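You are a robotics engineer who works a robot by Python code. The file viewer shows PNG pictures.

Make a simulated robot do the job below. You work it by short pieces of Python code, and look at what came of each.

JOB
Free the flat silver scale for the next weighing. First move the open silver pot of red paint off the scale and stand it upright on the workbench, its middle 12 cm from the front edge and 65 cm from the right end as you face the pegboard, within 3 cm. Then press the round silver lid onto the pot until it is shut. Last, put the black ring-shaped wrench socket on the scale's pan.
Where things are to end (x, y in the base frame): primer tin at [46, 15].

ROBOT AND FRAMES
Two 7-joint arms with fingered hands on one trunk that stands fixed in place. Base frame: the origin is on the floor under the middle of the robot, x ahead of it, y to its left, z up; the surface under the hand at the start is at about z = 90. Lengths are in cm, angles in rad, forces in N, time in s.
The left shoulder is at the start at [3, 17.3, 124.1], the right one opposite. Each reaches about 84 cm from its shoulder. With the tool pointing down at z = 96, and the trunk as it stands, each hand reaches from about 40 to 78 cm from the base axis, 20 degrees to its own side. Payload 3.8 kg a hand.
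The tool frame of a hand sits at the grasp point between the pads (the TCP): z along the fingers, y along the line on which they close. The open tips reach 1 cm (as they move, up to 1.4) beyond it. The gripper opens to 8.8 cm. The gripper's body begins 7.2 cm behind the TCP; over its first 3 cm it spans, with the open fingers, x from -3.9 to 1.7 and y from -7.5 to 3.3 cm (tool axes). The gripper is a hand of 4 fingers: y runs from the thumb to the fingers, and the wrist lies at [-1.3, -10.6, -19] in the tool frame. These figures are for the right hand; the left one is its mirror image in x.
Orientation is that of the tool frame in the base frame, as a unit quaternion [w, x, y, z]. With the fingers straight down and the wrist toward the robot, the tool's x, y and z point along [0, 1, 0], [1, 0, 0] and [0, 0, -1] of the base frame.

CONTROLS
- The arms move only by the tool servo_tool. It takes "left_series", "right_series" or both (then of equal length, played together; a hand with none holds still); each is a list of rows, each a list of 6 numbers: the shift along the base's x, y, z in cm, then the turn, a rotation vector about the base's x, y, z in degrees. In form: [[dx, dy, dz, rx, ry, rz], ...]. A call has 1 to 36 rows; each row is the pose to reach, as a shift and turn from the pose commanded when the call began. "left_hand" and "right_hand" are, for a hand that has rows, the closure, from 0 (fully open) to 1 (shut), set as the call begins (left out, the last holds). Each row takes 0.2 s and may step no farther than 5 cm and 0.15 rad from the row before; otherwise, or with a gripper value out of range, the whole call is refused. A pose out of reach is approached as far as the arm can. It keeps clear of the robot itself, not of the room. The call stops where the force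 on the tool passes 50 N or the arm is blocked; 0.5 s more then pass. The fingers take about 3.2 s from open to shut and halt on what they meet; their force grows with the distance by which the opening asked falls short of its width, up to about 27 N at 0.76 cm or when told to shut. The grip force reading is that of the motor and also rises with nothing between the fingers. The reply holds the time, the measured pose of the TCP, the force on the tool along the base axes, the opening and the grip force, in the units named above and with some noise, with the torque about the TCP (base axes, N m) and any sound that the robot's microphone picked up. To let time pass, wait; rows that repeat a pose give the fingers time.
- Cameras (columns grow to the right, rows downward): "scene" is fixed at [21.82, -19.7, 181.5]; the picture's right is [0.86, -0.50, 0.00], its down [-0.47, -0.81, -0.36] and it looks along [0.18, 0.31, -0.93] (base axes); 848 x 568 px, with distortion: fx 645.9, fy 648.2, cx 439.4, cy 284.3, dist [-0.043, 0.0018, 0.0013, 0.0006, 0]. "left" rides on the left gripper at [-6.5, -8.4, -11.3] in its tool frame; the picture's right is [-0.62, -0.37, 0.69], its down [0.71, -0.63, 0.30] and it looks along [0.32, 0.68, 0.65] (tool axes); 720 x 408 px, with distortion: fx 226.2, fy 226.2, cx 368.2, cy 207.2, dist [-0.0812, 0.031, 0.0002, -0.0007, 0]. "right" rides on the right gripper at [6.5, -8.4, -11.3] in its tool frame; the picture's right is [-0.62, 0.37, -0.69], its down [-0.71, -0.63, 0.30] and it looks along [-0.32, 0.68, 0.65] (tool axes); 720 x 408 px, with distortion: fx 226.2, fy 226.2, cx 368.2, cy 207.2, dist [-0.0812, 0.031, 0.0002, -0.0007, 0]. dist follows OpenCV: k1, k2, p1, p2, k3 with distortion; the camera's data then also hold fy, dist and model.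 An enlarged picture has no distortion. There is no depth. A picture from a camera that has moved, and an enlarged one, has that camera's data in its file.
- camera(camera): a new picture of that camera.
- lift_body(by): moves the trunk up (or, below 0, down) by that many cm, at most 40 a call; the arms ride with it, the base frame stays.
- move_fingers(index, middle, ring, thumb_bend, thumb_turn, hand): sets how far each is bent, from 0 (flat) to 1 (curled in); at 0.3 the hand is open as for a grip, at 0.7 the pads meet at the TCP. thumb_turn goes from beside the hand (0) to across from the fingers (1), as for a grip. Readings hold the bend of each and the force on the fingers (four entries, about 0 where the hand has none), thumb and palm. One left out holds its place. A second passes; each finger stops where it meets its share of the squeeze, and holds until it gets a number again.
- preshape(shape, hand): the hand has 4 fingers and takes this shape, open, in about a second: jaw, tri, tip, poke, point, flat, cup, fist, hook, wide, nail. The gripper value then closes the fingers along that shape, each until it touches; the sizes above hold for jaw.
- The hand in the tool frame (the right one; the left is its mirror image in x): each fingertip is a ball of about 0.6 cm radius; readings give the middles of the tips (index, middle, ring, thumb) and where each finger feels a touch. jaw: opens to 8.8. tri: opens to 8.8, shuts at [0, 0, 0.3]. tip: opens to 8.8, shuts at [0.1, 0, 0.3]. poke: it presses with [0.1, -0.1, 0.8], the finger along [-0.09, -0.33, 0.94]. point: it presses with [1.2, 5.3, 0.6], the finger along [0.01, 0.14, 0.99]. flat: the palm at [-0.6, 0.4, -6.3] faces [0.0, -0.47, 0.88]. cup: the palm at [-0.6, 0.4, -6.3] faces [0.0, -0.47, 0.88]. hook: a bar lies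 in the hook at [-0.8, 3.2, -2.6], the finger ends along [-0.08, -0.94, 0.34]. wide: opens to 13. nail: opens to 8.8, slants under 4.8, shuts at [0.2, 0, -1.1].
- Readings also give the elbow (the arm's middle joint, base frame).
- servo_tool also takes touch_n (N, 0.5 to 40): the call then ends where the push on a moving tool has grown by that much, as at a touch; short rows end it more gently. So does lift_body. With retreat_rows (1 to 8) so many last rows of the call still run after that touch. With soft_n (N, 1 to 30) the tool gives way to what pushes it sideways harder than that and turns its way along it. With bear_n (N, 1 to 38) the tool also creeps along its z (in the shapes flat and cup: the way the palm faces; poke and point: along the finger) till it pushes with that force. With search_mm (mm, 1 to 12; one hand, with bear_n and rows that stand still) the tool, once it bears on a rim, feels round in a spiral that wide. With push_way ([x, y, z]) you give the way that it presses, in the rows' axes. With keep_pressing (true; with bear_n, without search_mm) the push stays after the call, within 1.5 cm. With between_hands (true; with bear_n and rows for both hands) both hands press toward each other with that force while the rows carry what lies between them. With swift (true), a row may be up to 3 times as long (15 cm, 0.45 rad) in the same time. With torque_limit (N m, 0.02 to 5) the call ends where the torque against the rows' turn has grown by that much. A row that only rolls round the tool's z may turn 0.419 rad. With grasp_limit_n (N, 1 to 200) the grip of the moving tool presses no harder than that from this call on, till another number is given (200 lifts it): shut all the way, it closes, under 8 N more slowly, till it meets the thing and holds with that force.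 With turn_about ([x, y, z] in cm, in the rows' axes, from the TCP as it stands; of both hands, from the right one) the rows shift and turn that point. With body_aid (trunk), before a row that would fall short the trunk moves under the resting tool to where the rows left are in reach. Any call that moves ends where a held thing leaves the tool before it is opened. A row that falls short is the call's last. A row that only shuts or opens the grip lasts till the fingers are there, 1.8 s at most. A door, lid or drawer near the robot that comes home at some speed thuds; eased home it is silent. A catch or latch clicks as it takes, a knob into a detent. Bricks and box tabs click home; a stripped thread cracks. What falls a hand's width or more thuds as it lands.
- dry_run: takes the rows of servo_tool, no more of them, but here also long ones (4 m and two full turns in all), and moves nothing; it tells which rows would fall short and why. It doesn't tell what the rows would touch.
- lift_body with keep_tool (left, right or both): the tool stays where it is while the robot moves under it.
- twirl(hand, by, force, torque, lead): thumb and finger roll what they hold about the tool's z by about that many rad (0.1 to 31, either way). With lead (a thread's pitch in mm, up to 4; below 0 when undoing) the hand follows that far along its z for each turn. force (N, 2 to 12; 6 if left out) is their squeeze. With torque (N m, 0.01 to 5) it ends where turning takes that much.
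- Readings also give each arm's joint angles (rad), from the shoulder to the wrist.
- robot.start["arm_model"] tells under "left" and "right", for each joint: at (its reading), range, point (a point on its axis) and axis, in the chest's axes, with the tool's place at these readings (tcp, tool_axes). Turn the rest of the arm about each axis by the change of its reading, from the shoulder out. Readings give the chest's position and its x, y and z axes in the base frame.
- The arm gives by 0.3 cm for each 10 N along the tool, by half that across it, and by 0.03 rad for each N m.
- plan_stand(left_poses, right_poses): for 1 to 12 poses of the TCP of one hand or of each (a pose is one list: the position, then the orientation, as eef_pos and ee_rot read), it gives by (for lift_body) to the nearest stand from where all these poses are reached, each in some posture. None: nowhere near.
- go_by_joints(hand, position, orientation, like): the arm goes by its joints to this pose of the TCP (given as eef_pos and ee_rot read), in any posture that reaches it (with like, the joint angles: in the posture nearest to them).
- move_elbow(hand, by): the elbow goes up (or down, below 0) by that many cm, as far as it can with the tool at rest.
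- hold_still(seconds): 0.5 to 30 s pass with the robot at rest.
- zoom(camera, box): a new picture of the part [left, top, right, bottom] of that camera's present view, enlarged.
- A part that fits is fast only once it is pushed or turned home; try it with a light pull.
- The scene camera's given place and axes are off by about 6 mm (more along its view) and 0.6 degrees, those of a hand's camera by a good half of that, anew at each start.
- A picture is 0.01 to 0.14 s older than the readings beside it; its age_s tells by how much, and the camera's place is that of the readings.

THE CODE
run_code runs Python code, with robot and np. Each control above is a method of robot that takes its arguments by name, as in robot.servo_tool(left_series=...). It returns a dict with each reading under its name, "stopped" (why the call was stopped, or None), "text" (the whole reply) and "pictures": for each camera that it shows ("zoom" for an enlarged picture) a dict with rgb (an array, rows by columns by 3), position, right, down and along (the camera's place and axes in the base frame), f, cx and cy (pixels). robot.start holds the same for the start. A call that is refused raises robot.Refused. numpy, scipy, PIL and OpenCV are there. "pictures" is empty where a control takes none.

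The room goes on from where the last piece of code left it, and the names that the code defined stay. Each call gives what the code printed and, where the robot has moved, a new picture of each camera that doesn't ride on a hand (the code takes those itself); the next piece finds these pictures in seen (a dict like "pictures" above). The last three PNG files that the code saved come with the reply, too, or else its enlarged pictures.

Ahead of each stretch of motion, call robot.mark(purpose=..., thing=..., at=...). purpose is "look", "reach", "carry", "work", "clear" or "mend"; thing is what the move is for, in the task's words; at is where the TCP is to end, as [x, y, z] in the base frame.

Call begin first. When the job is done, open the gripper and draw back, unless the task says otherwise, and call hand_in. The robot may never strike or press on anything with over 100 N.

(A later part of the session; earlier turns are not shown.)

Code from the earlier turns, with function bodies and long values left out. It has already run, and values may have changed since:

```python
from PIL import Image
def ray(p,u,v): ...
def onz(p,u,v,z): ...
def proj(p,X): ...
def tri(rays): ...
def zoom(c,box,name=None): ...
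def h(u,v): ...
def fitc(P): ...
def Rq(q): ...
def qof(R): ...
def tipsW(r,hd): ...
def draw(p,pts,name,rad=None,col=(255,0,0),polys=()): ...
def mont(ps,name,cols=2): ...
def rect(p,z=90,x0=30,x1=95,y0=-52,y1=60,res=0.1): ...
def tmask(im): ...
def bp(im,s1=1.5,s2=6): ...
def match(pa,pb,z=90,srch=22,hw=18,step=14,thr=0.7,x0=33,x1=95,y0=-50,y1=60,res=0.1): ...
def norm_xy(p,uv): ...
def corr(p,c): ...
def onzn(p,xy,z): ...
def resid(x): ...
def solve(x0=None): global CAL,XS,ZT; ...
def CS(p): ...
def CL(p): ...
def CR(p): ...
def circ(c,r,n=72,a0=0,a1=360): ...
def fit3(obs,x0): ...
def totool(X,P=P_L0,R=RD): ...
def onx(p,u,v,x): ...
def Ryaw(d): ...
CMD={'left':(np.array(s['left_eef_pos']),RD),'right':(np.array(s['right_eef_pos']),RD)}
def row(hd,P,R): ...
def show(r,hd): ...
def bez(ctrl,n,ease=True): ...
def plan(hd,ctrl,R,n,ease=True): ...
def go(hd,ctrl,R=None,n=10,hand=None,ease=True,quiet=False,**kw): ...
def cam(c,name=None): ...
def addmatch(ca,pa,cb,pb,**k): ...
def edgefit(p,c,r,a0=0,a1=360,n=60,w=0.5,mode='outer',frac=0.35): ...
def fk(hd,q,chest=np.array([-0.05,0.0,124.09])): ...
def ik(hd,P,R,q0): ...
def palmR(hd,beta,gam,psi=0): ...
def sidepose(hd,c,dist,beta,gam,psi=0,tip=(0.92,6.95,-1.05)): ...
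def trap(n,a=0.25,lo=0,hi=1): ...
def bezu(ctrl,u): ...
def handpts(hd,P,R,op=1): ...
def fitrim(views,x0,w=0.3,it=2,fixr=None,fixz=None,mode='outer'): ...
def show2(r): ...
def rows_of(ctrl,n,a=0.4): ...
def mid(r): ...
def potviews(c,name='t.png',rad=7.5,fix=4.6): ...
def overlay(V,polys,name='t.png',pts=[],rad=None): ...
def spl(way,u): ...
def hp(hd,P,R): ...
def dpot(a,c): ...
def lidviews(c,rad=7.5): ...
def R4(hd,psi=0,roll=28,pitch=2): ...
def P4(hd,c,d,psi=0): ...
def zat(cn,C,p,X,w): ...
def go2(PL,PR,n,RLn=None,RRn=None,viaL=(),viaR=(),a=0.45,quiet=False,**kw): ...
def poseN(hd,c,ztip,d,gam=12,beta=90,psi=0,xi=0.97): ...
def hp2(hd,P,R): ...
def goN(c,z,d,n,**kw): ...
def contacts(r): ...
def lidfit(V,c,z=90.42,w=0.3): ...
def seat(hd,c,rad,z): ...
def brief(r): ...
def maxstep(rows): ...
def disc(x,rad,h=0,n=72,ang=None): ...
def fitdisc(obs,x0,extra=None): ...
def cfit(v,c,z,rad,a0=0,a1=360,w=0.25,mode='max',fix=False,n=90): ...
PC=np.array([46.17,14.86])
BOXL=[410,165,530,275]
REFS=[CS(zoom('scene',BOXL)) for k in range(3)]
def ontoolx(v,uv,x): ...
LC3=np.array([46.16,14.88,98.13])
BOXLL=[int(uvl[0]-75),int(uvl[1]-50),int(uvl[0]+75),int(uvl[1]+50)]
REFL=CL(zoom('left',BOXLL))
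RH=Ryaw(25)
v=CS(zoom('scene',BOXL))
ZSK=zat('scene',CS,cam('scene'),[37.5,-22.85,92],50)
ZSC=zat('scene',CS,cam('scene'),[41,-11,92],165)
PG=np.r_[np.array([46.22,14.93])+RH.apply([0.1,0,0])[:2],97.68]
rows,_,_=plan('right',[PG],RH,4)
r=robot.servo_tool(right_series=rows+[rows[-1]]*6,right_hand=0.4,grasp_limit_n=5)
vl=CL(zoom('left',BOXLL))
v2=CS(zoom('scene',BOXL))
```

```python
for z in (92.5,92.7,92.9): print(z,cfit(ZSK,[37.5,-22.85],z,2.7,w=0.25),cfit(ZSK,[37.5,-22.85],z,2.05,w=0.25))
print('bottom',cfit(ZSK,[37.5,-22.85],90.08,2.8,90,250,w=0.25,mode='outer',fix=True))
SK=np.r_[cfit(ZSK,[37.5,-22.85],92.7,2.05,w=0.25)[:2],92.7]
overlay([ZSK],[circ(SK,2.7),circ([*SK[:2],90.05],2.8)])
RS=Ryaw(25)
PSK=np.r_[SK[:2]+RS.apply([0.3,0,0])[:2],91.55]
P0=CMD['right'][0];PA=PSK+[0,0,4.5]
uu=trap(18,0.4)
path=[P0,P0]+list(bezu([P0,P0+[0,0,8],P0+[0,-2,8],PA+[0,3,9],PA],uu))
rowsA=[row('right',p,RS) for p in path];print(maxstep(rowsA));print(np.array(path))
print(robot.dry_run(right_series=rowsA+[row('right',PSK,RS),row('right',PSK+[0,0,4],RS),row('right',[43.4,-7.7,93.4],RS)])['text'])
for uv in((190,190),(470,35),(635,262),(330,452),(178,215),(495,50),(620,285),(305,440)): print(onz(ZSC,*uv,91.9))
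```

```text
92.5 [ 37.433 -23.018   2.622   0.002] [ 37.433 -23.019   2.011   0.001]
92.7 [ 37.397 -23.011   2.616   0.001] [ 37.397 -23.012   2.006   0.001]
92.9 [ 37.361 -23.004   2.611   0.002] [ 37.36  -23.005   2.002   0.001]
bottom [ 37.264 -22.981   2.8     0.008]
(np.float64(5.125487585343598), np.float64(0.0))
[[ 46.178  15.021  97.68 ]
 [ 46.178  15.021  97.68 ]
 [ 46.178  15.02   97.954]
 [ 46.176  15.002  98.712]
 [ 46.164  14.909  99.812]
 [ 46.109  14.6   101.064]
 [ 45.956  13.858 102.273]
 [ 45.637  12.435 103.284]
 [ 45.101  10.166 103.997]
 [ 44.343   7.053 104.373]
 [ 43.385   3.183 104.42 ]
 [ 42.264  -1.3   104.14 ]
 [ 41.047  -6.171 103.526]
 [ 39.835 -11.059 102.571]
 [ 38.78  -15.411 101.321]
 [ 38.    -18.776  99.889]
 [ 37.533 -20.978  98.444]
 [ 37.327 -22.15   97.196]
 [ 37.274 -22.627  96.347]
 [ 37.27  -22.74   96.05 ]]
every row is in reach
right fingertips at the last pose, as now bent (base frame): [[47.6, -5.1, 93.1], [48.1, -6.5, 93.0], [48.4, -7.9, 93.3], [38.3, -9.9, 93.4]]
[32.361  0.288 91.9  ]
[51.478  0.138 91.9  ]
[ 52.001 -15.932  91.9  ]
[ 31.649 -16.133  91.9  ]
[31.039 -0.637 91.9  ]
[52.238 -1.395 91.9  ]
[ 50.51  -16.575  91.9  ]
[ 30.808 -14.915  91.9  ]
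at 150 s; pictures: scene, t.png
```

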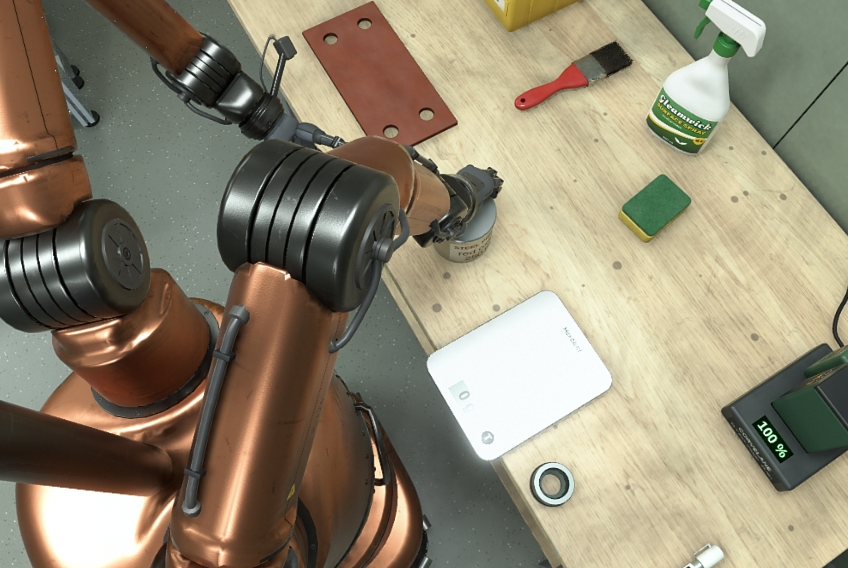

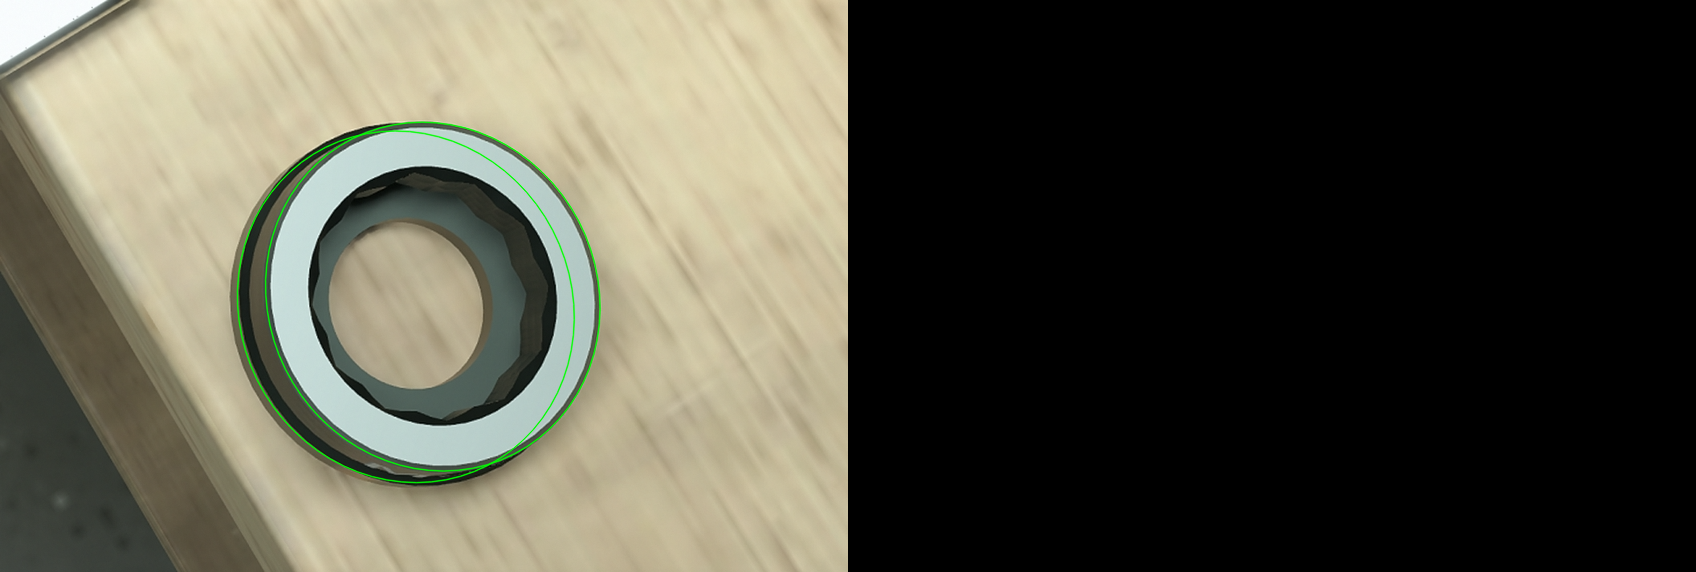

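```python
uu=trap(20,0.4);PA=PSK+[0,0,5]
path=[P0,P0]+list(bezu([P0,P0+[0,0,7],P0+[0,-2,7],PA+[0,3,7],PA],uu))
rowsA=[row('right',p,RS) for p in path];print(maxstep(rowsA))
robot.mark(purpose='reach',thing='black ring-shaped wrench socket',at=[float(a) for a in PA])
r=robot.servo_tool(right_series=rowsA,right_hand=0.08,grasp_limit_n=12)
CMD['right']=(PA,RS) if not r['stopped'] else (np.array(r['right_eef_pos']),RS)
show(r,'right');print(tipsW(r,'right'))
ZRK=zat('right',CR,cam('right'),[37.4,-23,91.5],70)
v3=CS(zoom('scene',BOXL));print(cfit(v3,[45.75,14.65],98.13,4.70,mode='inner',w=0.3),cfit(v3,[45.75,14.65],90.05,4.6,160,310,mode='max',w=0.3,fix=True))
overlay([ZRK,v3],[circ(SK,2.616),circ([*SK[:2],90.05],2.8)])
cam('right','r.png');
```

```text
(np.float64(4.629913432645393), np.float64(0.0))
t 158.7 stopped None
  eef_pos [37.22, -22.59, 96.53]
  ee_rot [-0.005, 0.54, 0.842, 0.002]
  ft_force [0.4, 0.1, 0.0]
  moment [-0.01, -0.01, -0.01]
  width 11.3
  grasp_force 0.1
  bend [0.15, 0.19, 0.17, 0.0, 1.0]
  finger forces [0.1, 0.0, 0.0, 0.1, 0.0, 0.0]
  fingertips [[0.51, 6.52, -0.62], [-0.98, 6.47, -0.71], [-2.38, 6.53, -0.9], [0.02, -6.64, -0.84]]
  elbow [23.04, -32.65, 144.72]
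 * right joints allow a turn about the tool's z of [6.283, -0.349]
[[ 42.937 -19.412  97.142]
 [ 43.513 -20.788  97.216]
 [ 44.153 -22.037  97.392]
 [ 31.182 -25.349  97.384]]
[45.73  14.664  4.705  0.007] [45.675 14.582  4.6    0.003]
at 160 s; pictures: scene, t.png, r.png
```

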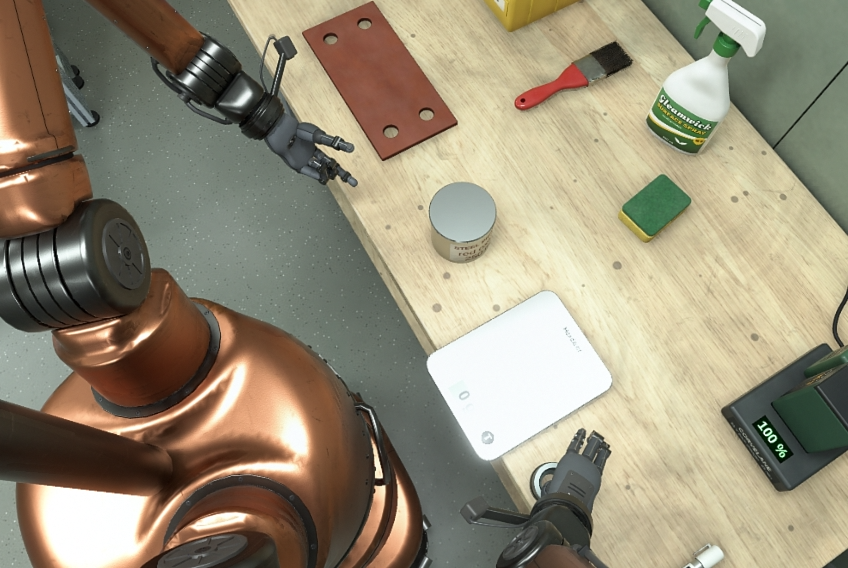

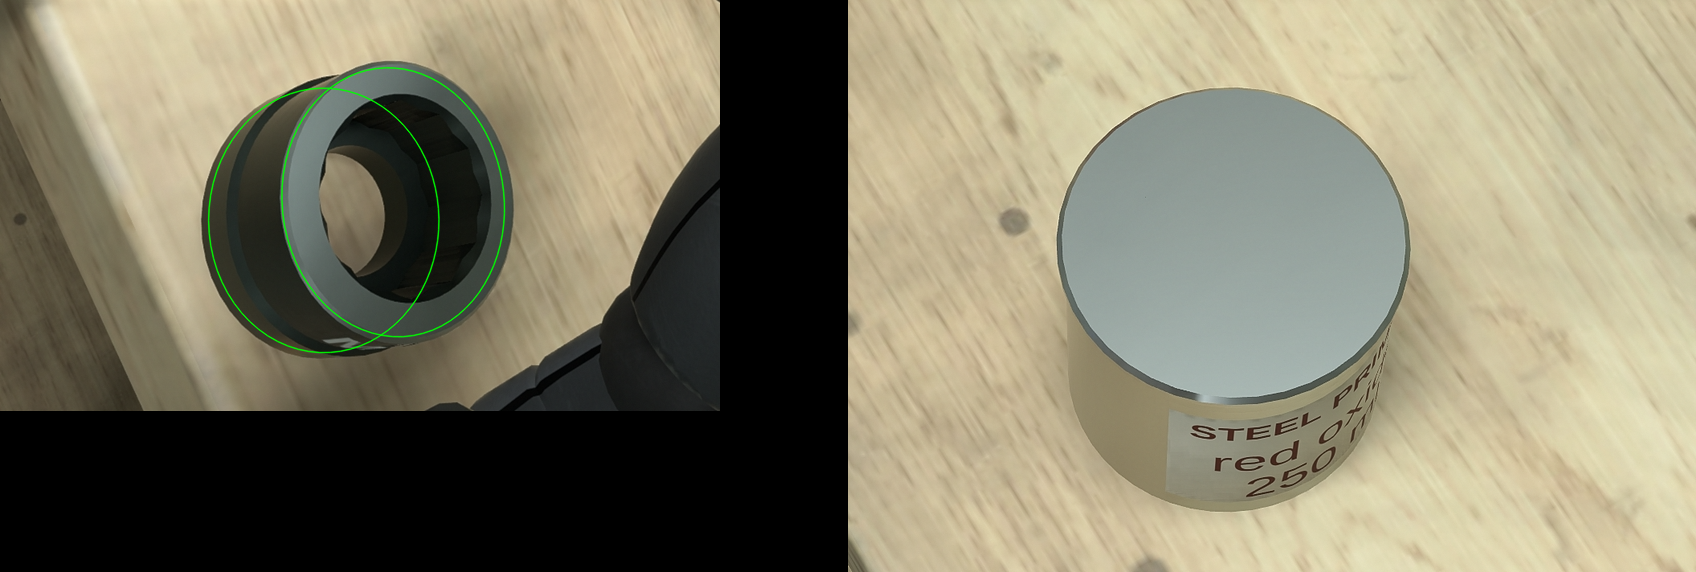

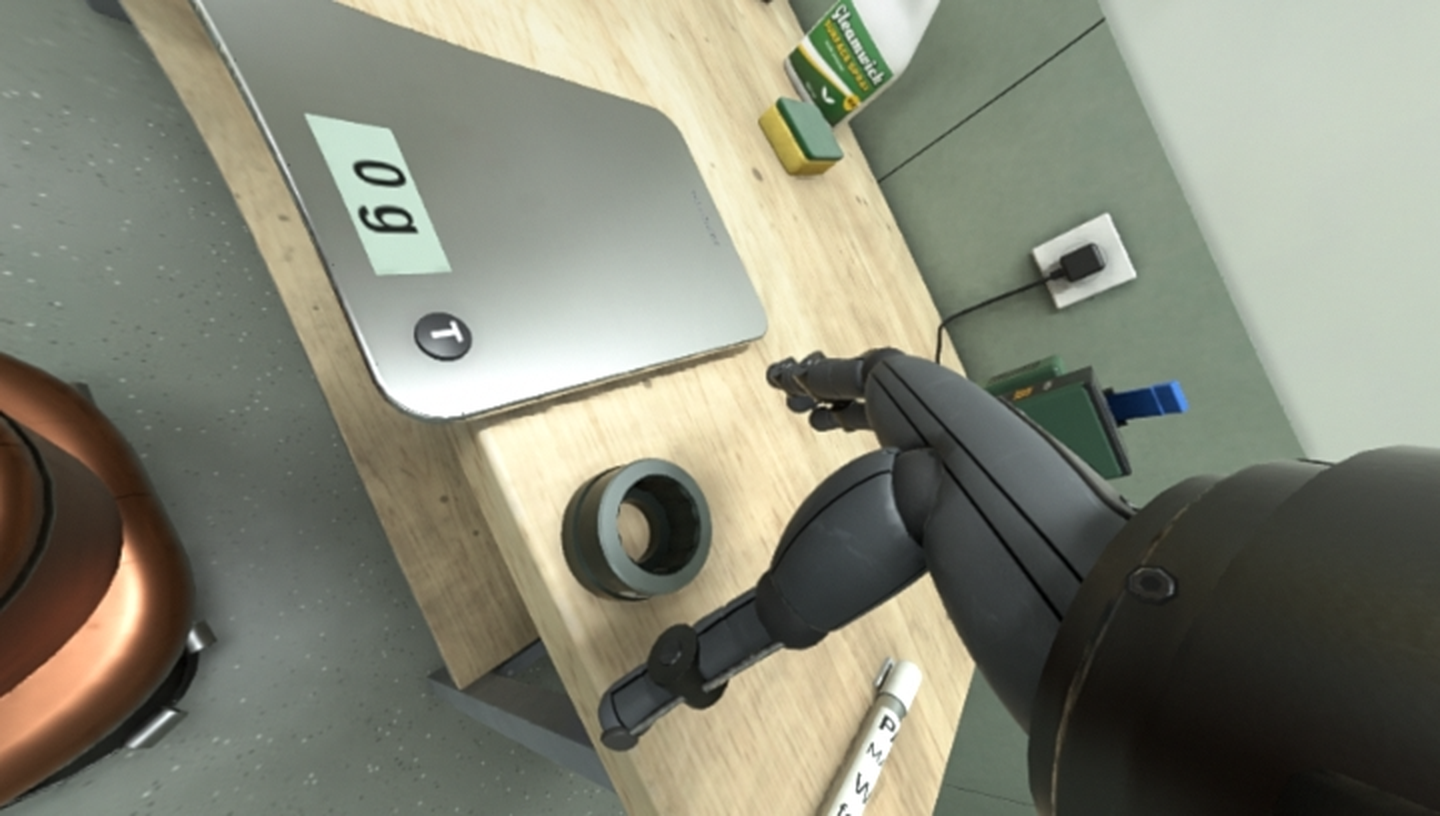

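```python
for z in (92.7,92.9,93.1): print(z,cfit(ZRK,[37.4,-23.0],z,2.0,w=0.3),cfit(ZSK,[37.4,-23.0],z,2.0,w=0.25))
SK=np.r_[cfit(ZRK,[37.4,-23.0],92.95,2.0,w=0.3)[:2],92.95]
draw(ZRK,[],'t.png',polys=[circ(SK,2.61),circ([*SK[:2],90.03],2.9,40,70,250),circ([*SK[:2],90.95],2.9,40,70,250),circ([*SK[:2],91.1],2.7,40,70,250)])
im=Image.open('t.png');im.resize((im.width*2,im.height*2)).save('t.png');print(SK)
```

```text
92.7 [ 37.583 -23.078   2.054   0.003] [ 37.397 -23.012   2.006   0.001]
92.9 [ 37.445 -23.042   2.028   0.003] [ 37.361 -23.005   2.002   0.001]
93.1 [ 37.307 -23.005   2.001   0.003] [ 37.324 -22.998   1.997   0.001]
[ 37.411 -23.033  92.95 ]
at 160 s; pictures: t.png
```

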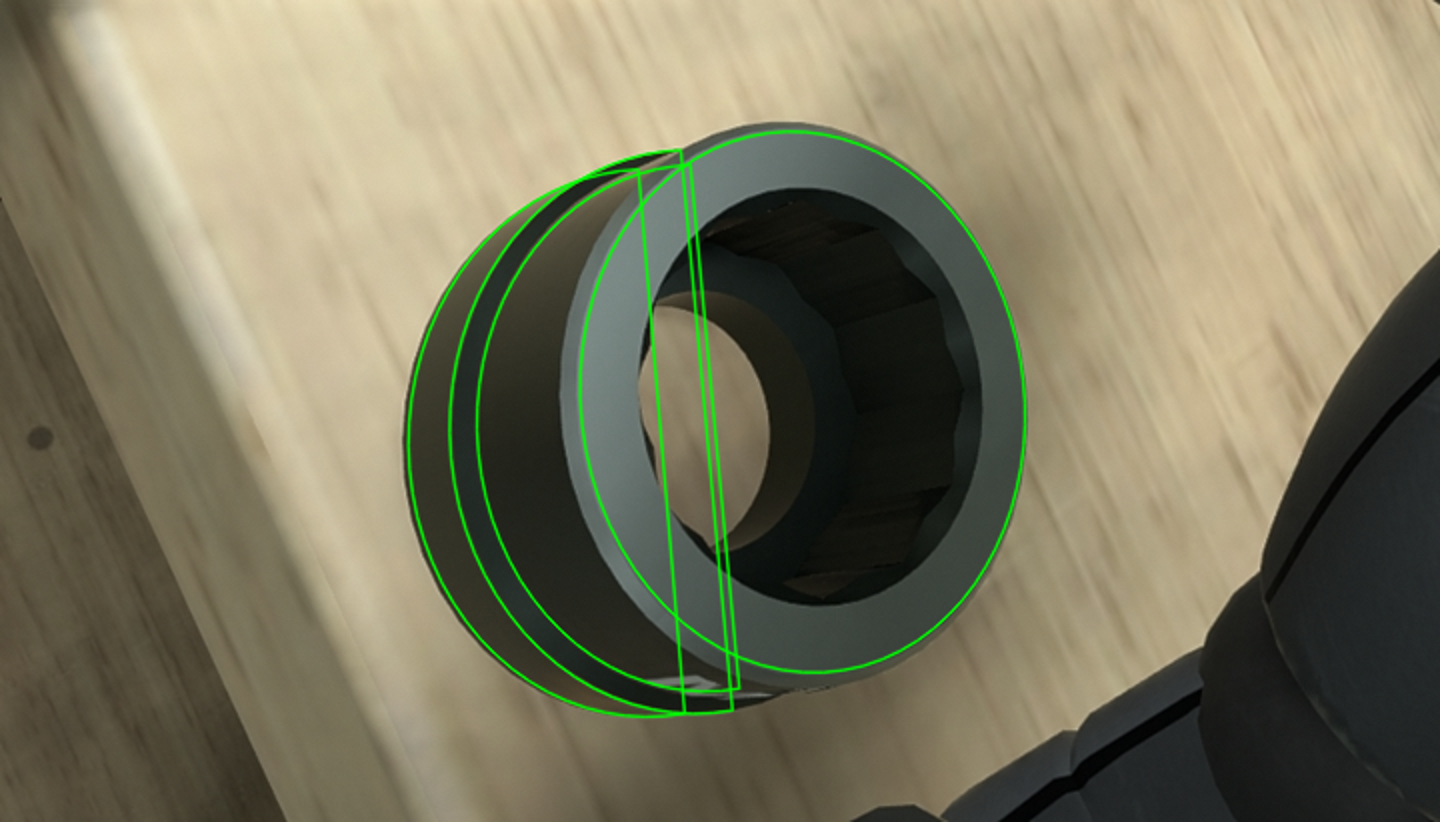

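```python
SK=np.array([37.33,-23.0,93.07])
PSK=np.r_[SK[:2]+RS.apply([0.3,0,0])[:2]+[0.04,-0.08],92.22]
robot.mark(purpose='reach',thing='black ring-shaped wrench socket',at=[float(a) for a in PSK])
r=go('right',[PSK],n=8,hand=0.46)
T_=tipsW(r,'right');print(T_,np.linalg.norm(T_[:,:2]-SK[:2],axis=1)-3.3,Rq(r['right_ee_rot']).inv().apply(SK-np.array(r['right_eef_pos'])))
ZRK=zat('right',CR,cam('right'),[37.4,-23,91.5],100)
overlay([ZRK],[circ(SK,2.0)],pts=list(T_),rad=0.6)
```

```text
t 162.6 stopped None
  eef_pos [37.08, -22.7, 92.13]
  ee_rot [-0.004, 0.54, 0.842, 0.001]
  ft_force [0.4, 0.1, -0.4]
  moment [-0.01, -0.02, -0.02]
  width 7.31
  grasp_force 0.1
  bend [0.35, 0.39, 0.38, 0.38, 0.99]
  finger forces [0.0, 0.0, 0.1, 0.0, 0.1, 0.1]
  fingertips [[0.49, 4.23, 0.45], [-0.93, 3.96, 0.32], [-2.3, 4.14, -0.09], [0.04, -3.8, 0.32]]
  elbow [26.13, -32.92, 140.67]
 * right joints allow a turn about the tool's z of [6.283, -0.349]
[[ 40.717 -20.487  91.673]
 [ 41.065 -21.891  91.792]
 [ 41.802 -23.064  92.191]
 [ 33.608 -24.247  91.82 ]] [0.918 0.596 1.173 0.625] [-0.37   0.1   -0.943]
at 163 s; pictures: scene, t.png
```

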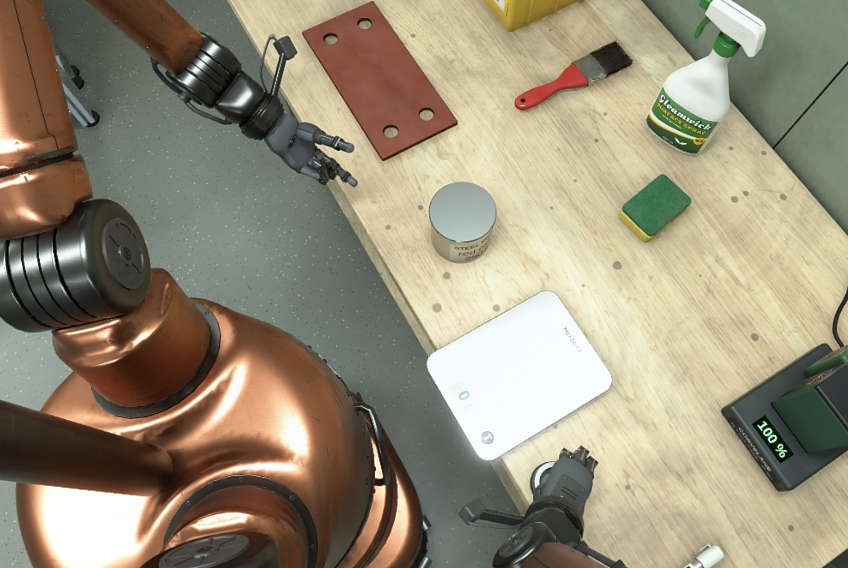

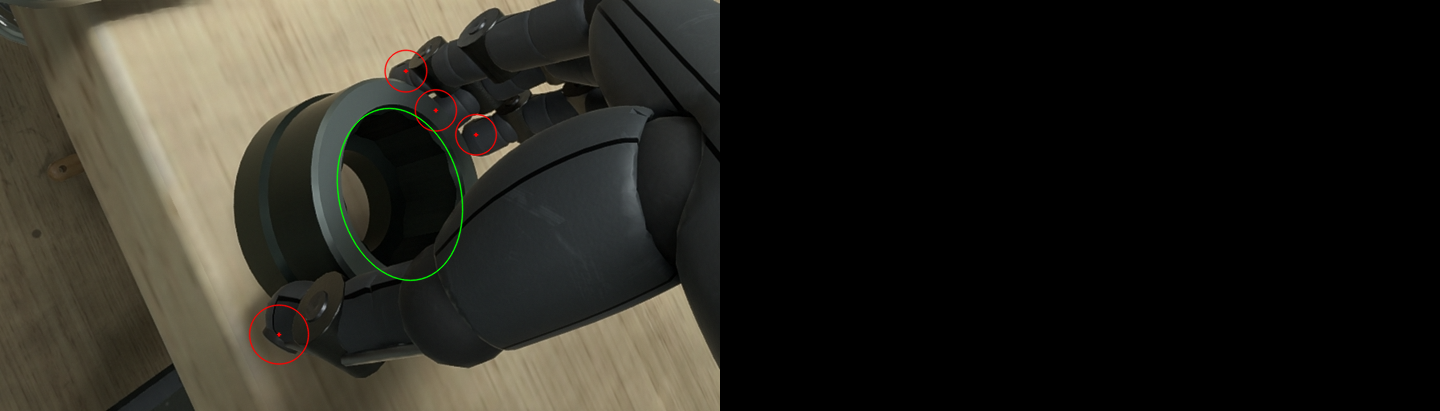

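```python
PS2=PSK+[0.05,0,0.08]
r=robot.servo_tool(right_series=[row('right',PS2,RS)]*5,right_hand=0.8,grasp_limit_n=12)
CMD['right']=(PS2,RS)
show(r,'right')
T_=tipsW(r,'right');print(T_,np.linalg.norm(T_[:,:2]-SK[:2],axis=1)-3.3)
ZRK=zat('right',CR,cam('right'),[37.4,-23,91.5],100)
overlay([ZRK],[circ(SK,2.0)],pts=list(T_),rad=0.6)
```

```text
t 166.7 stopped None
  eef_pos [37.21, -22.77, 92.23]
  ee_rot [-0.005, 0.54, 0.842, 0.001]
  ft_force [-0.2, 0.5, 0.3]
  moment [0.01, 0.02, 0.03]
  width 4.73
  grasp_force 11.6
  bend [0.48, 0.48, 0.54, 0.48, 1.0]
  finger forces [6.1, 3.8, 0.9, 0.0, 11.1, 0.1]
  fingertips [[0.48, 2.96, 0.42], [-0.92, 3.03, 0.37], [-2.34, 2.29, 0.01], [0.01, -3.15, 0.28]]
  elbow [25.78, -32.94, 140.65]
 * left_mean force [0.21, -0.48, -0.25]
 * right_mean force [-0.12, 0.22, 0.02]
 * right_touch [[0.37, 2.59, 0.29], [-0.86, 2.58, 0.25], [-1.99, 1.92, 0.02], [0.01, -2.71, 0.3]]
 * right joints allow a turn about the tool's z of [6.283, -0.349]
[[ 39.697 -21.096  91.804]
 [ 40.345 -22.34   91.84 ]
 [ 40.267 -23.941  92.189]
 [ 34.341 -24.073  91.962]] [-0.262 -0.214 -0.216 -0.124]
at 167 s; pictures: scene, t.png
```

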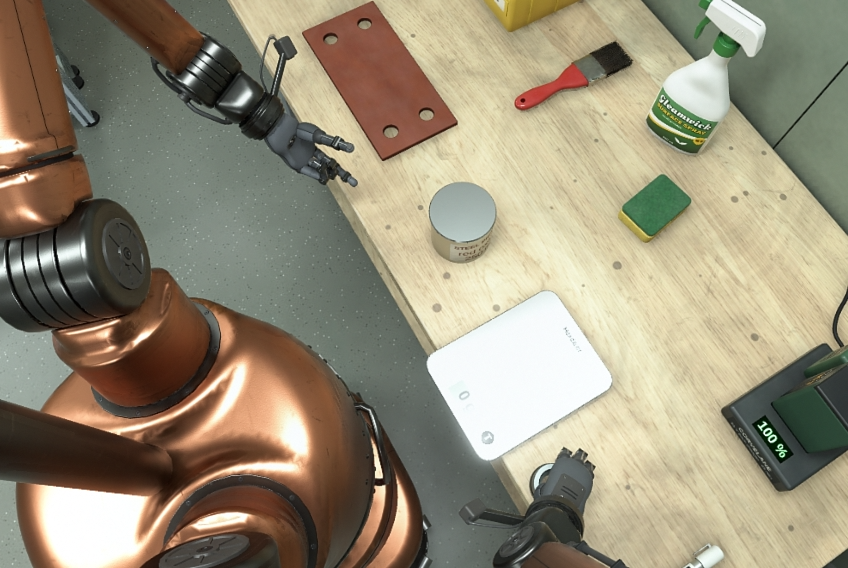

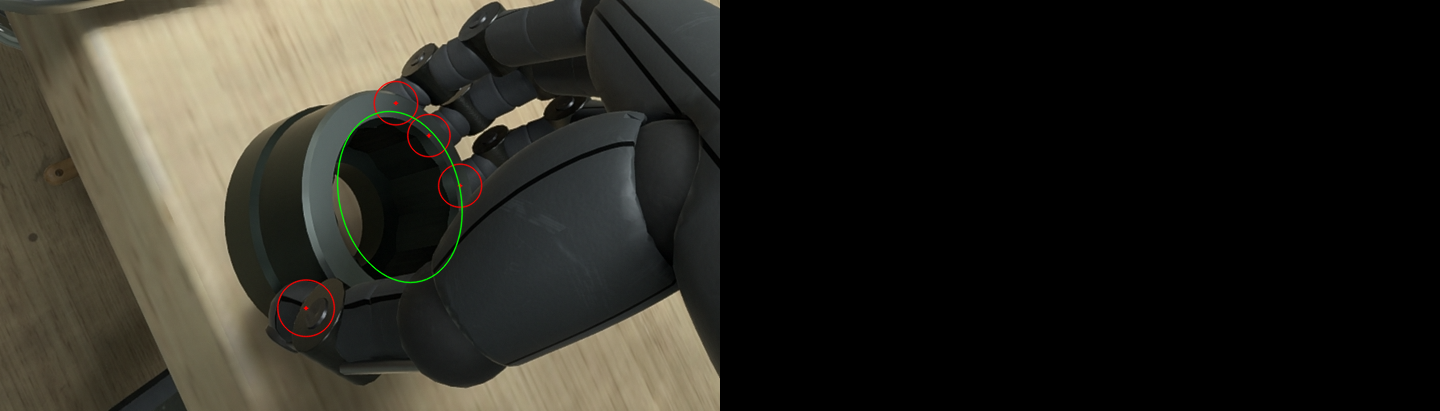

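```python
SKn=np.r_[cfit(ZRK,SK[:2]-[0.12,0.03],93.07,2.0,0,220,w=0.2,fix=True)[:2],93.07];print(SKn)
P0=CMD['right'][0];PP=np.r_[np.array([43.2,-8.1])+(P0[:2]-SKn[:2]),P0[2]+1.92]
PB=PP+[0,0,0.9]
uu=trap(17,0.45)
path=bezu([P0,P0+[0,0,4.6],P0+[1.5,0.5,4.8],PB+[-0.5,-1.2,2.2],PB],uu)
print(path-P0)
REFG=CR(zoom('right',[230,170,410,330]))
robot.mark(purpose='carry',thing='black ring-shaped wrench socket',at=[float(a) for a in PP])
r=robot.servo_tool(right_series=[row('right',p,RS) for p in path])
CMD['right']=(PB,RS) if not r['stopped'] else (np.array(r['right_eef_pos']),RS)
show(r,'right')
ZG=CR(zoom('right',[230,170,410,330]))
overlay([REFG,ZG],[]);cam('right','r.png');
```

```text
[ 37.121 -23.077  93.07 ]
[[ 0.001  0.     0.165]
 [ 0.012  0.006  0.624]
 [ 0.058  0.041  1.293]
 [ 0.175  0.167  2.059]
 [ 0.406  0.489  2.812]
 [ 0.783  1.135  3.463]
 [ 1.314  2.199  3.96 ]
 [ 1.976  3.695  4.284]
 [ 2.729  5.552  4.443]
 [ 3.527  7.663  4.453]
 [ 4.301  9.817  4.326]
 [ 4.969 11.746  4.085]
 [ 5.475 13.238  3.766]
 [ 5.805 14.21   3.421]
 [ 5.984 14.723  3.111]
 [ 6.06  14.929  2.896]
 [ 6.079 14.977  2.82 ]]
t 172.9 stopped None
  eef_pos [43.4, -7.82, 94.97]
  ee_rot [0.0, 0.539, 0.842, 0.002]
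  ft_force [0.2, 0.1, -2.8]
  moment [0.01, 0.03, 0.02]
  width 4.69
  grasp_force 11.5
  bend [0.49, 0.48, 0.54, 0.48, 1.0]
  finger forces [6.8, 3.8, 0.6, 0.0, 11.5, 0.1]
  fingertips [[0.58, 2.86, 0.29], [-0.83, 2.97, 0.3], [-2.34, 2.29, 0.01], [0.01, -3.15, 0.28]]
  elbow [29.48, -20.21, 142.56]
 * right_touch [[0.38, 2.51, 0.3], [-0.9, 2.62, 0.25], [-2.04, 2.07, -0.05], [-0.01, -2.7, 0.27]]
 * right joints allow a turn about the tool's z of [6.109, -3.84]
at 174 s; pictures: scene, t.png, r.png
```

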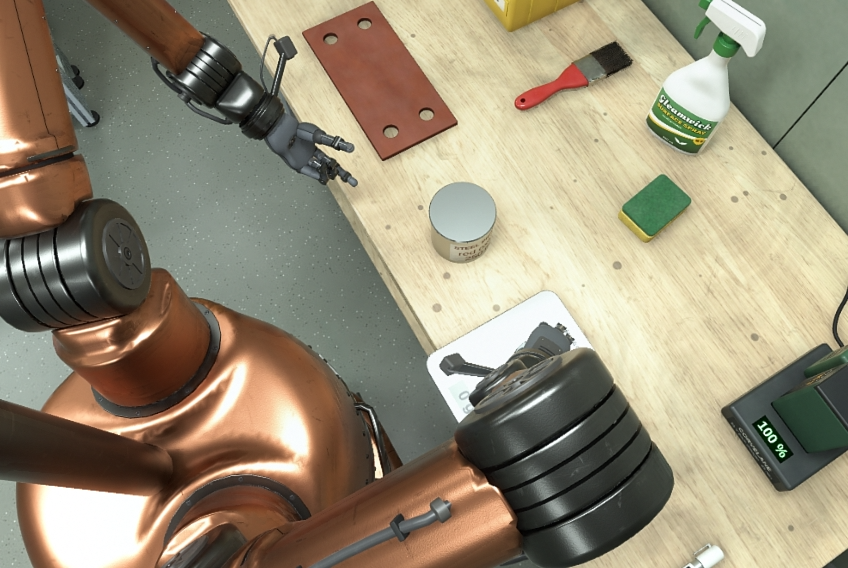

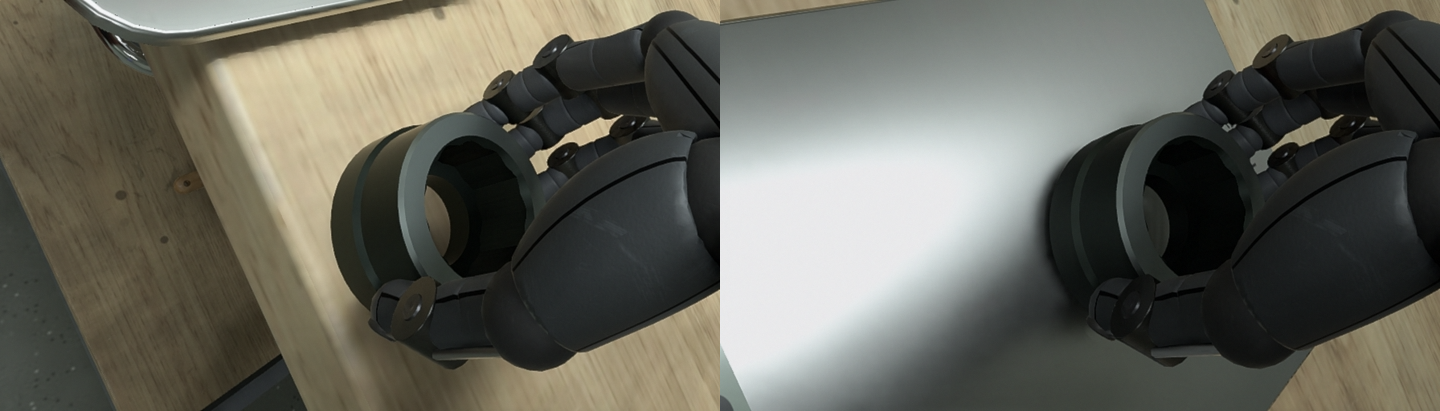

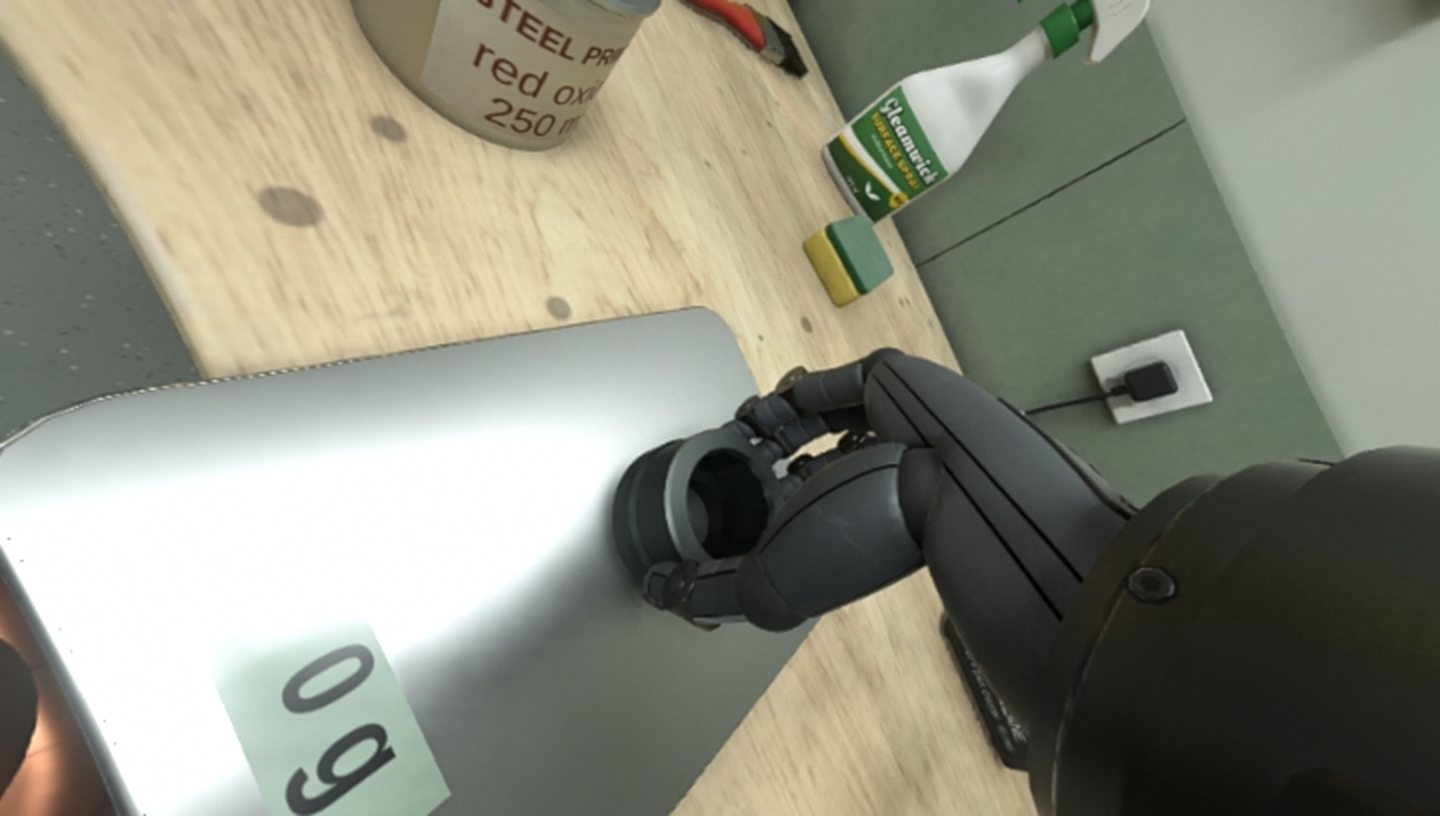

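```python
r=go('right',[PP-[0,0,0.3]],n=7,ease=False,touch_n=2.5)
cam('right','r.png');
```

```text
t 178.2 stopped stopped in row 7 (right hand): the force on the tool changed by as much as was asked; the commanded pose now lies on the row's line, as far along as the tool got
  eef_pos [43.51, -7.86, 94.04]
  ee_rot [0.0, 0.54, 0.842, 0.002]
  ft_force [-0.1, -0.2, 0.2]
  moment [0.01, -0.02, 0.0]
  width 4.68
  grasp_force 11.3
  bend [0.49, 0.48, 0.54, 0.49, 1.0]
  finger forces [6.6, 3.8, 1.3, 0.0, 11.5, 0.0]
  fingertips [[0.5, 2.93, 0.4], [-1.0, 2.99, 0.22], [-2.34, 2.29, 0.01], [-0.09, -3.06, 0.34]]
  elbow [30.05, -20.18, 141.99]
 * right_touch [[0.42, 2.61, 0.37], [-0.87, 2.67, 0.32], [-2.01, 2.13, -0.05], [-0.06, -2.7, 0.3]]
 * right joints allow a turn about the tool's z of [6.109, -3.84]
 * stopped in row 7 (right hand) the force on the tool changed by as much as was asked; the commanded pose now lies on the row's line, as far along as the tool got
at 178 s; pictures: scene, r.png
```

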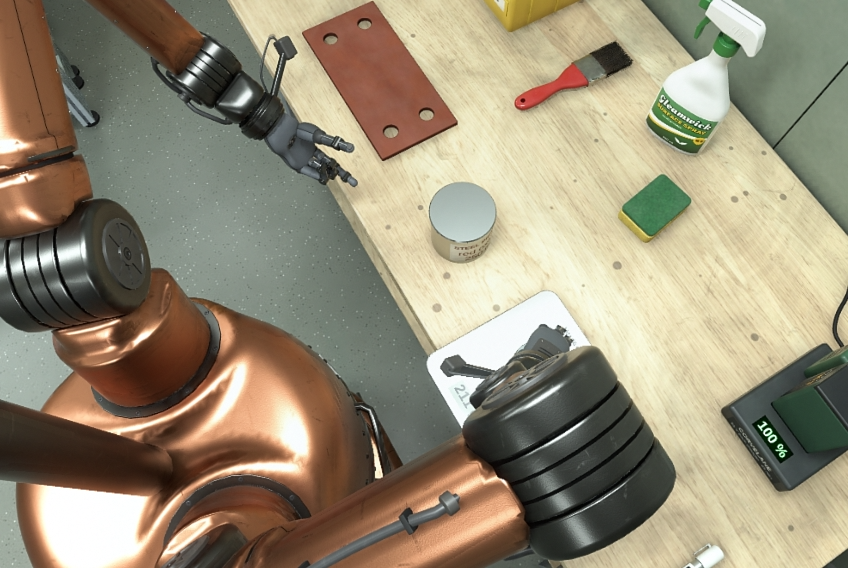

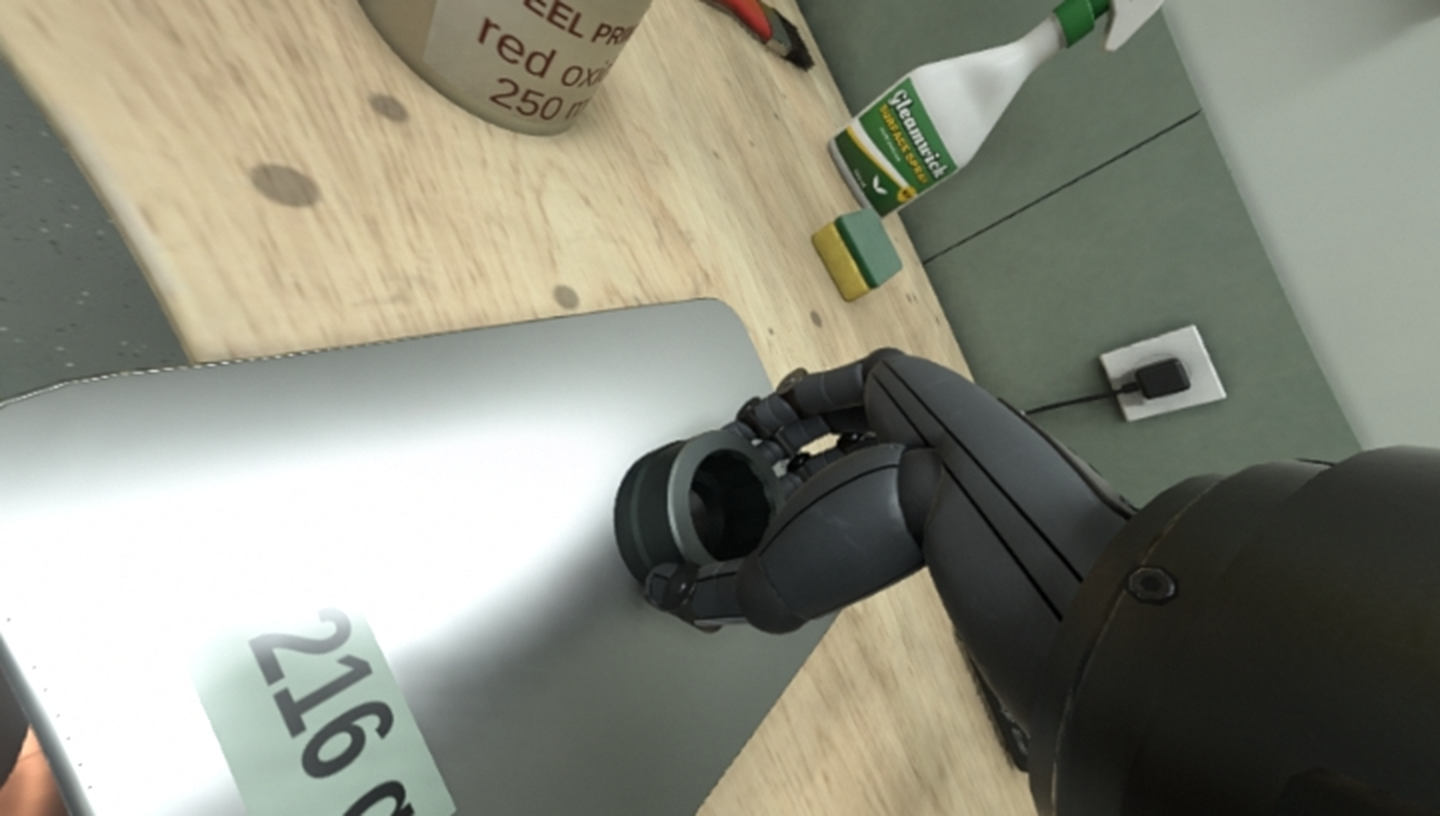

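```python
P0=CMD['right'][0];PE=np.array([41.,-25.,106.])
path=[P0]*3+list(bezu([P0,P0+[0,0,7],P0+[0,-1,11],PE],trap(13,0.45)))
rowsE=[row('right',p,RS) for p in path];print(maxstep(rowsE))
d=robot.dry_run(right_series=rowsE);print(d['text'])
if d['text'].startswith('every row'):
    robot.mark(purpose='clear',thing='black ring-shaped wrench socket',at=[float(a) for a in PE])
    r=robot.servo_tool(right_series=rowsE,right_hand=0.0)
    CMD['right']=(PE,RS);show2(r);print(r.get('heard'))
    v3=CS(zoom('scene',BOXL));print('lid',cfit(v3,[45.75,14.65],98.13,4.70,mode='inner',w=0.3),'base',cfit(v3,[45.75,14.65],90.0,4.6,160,310,mode='max',w=0.3,fix=True))
    ZSC=zat('scene',CS,cam('scene'),[42,-8,92],130)
    print('socket',cfit(ZSC,[43.4,-8.2],94.95,2.0,w=0.4))
    overlay([v3,ZSC,CL(zoom('left',BOXLL)),zat('right',CR,cam('right'),[40,-8,92],130)],[])
```

```text
(np.float64(3.187416717058258), np.float64(0.0))
every row is in reach
right fingertips at the last pose, as now bent (base frame): [[43.3, -23.2, 105.6], [44.0, -24.6, 105.7], [44.0, -26.0, 106.0], [38.1, -26.2, 105.7]]
t 185.7 stopped None
left
  eef_pos=[34.43, 25.93, 103.55]
  ee_rot=[0.208, -0.217, 0.705, -0.643]
  ft_force=[-0.3, 0.1, -0.6]
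  mean force=None
  width=7.76
  bend=[0.31, 0.93, 0.95, 0.35, 0.98]
  finger forces=[0.0, 0.0, 0.0, 0.0, 0.1, 0.1]
  tips [[34.36, 26.16, 98.66], [31.54, 28.83, 104.18], [30.01, 28.58, 104.41], [34.64, 25.51, 108.48]]
right
  eef_pos=[40.83, -25.0, 105.91]
  ee_rot=[0.0, 0.539, 0.842, 0.003]
  ft_force=[1.2, -0.4, 0.4]
  mean force=None
  width=12.97
  bend=[0.13, 0.15, 0.12, 0.0, 1.0]
  finger forces=[0.0, 0.0, 0.1, 0.0, 0.0, 0.1]
  tips [[47.09, -21.54, 107.16], [47.7, -22.98, 107.02], [48.26, -24.1, 107.41], [34.36, -27.84, 107.09]]

None
lid [45.731 14.664  4.705  0.008] base [45.687 14.599  4.6    0.003]
socket [43.481 -8.215  1.991  0.003]
at 187 s; pictures: scene, t.png
```

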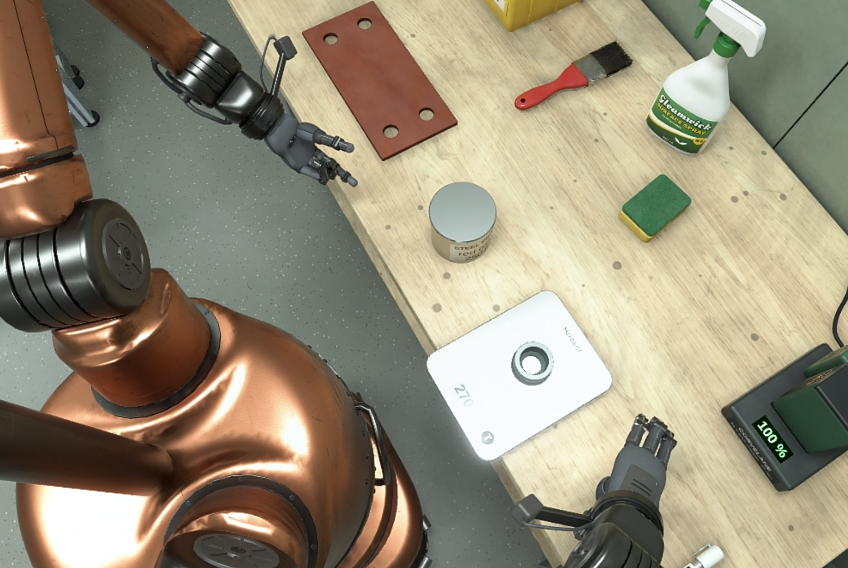

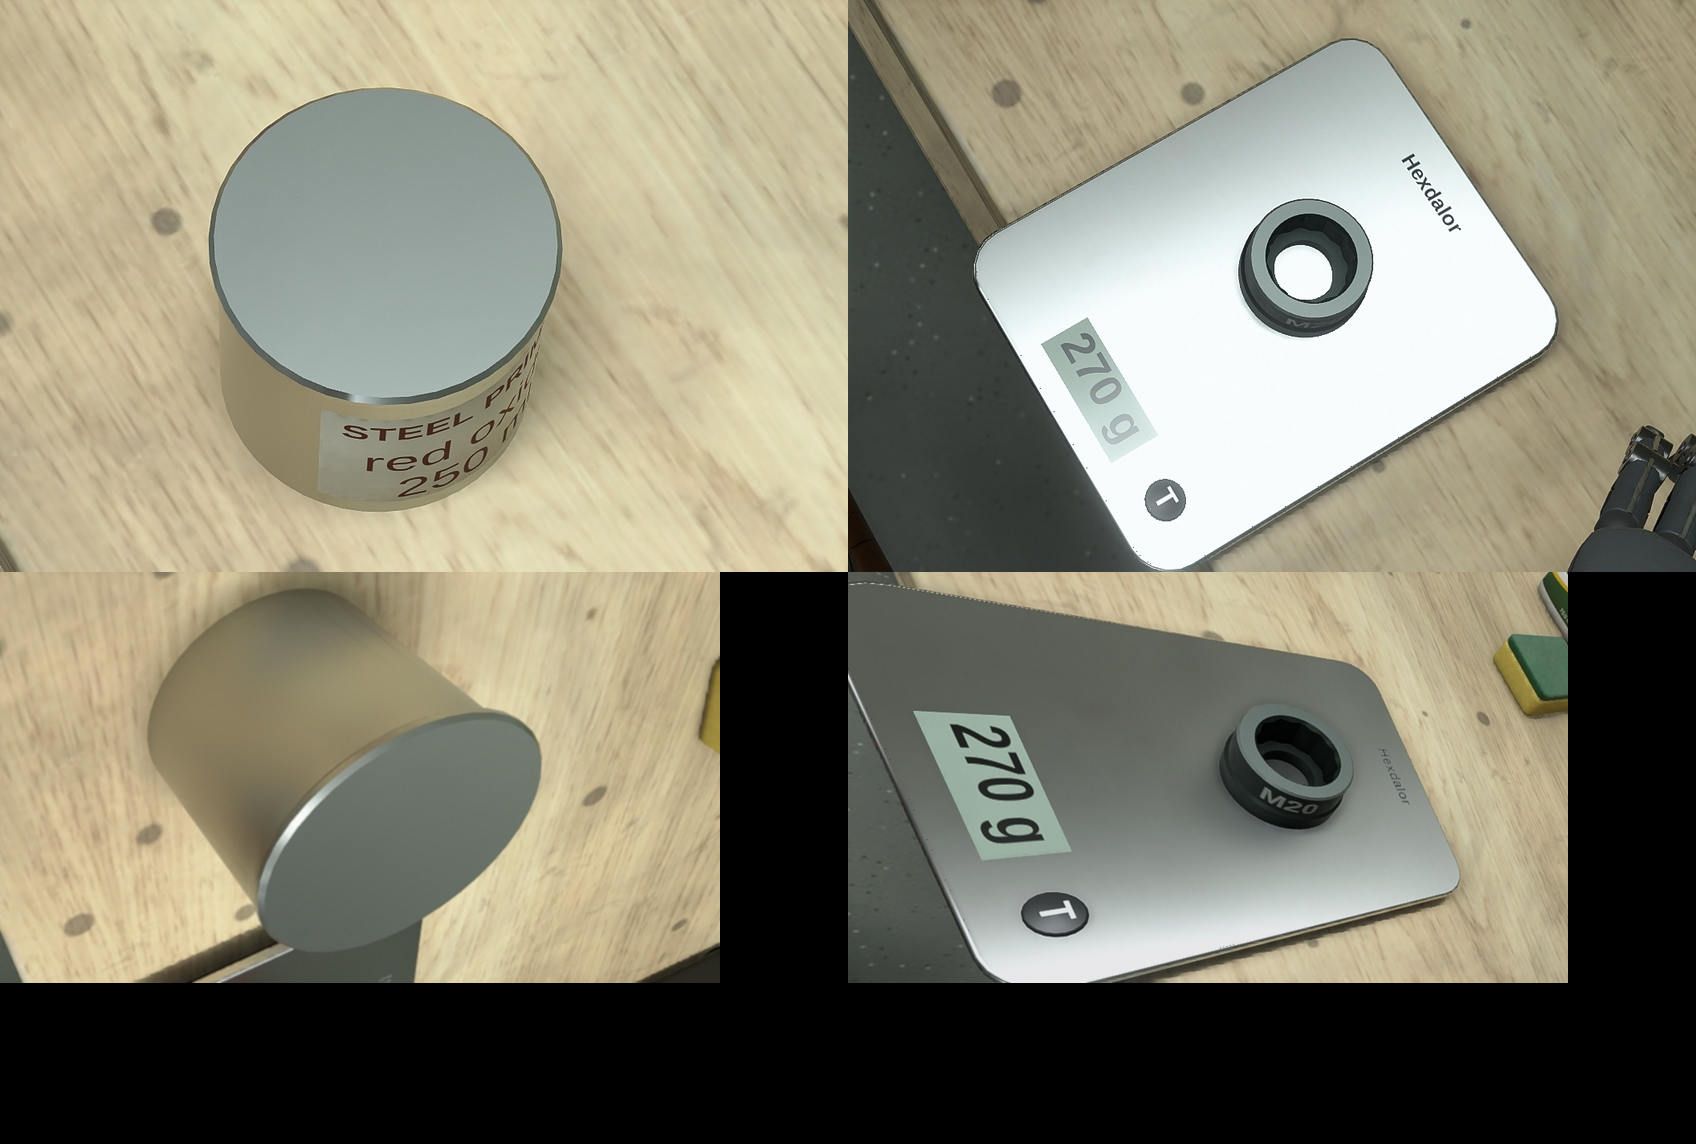

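```python
mont([robot.start['pictures']['scene']['rgb'],cam('scene')['rgb']],'t.png')
```

```text
at 189 s; pictures: t.png
```

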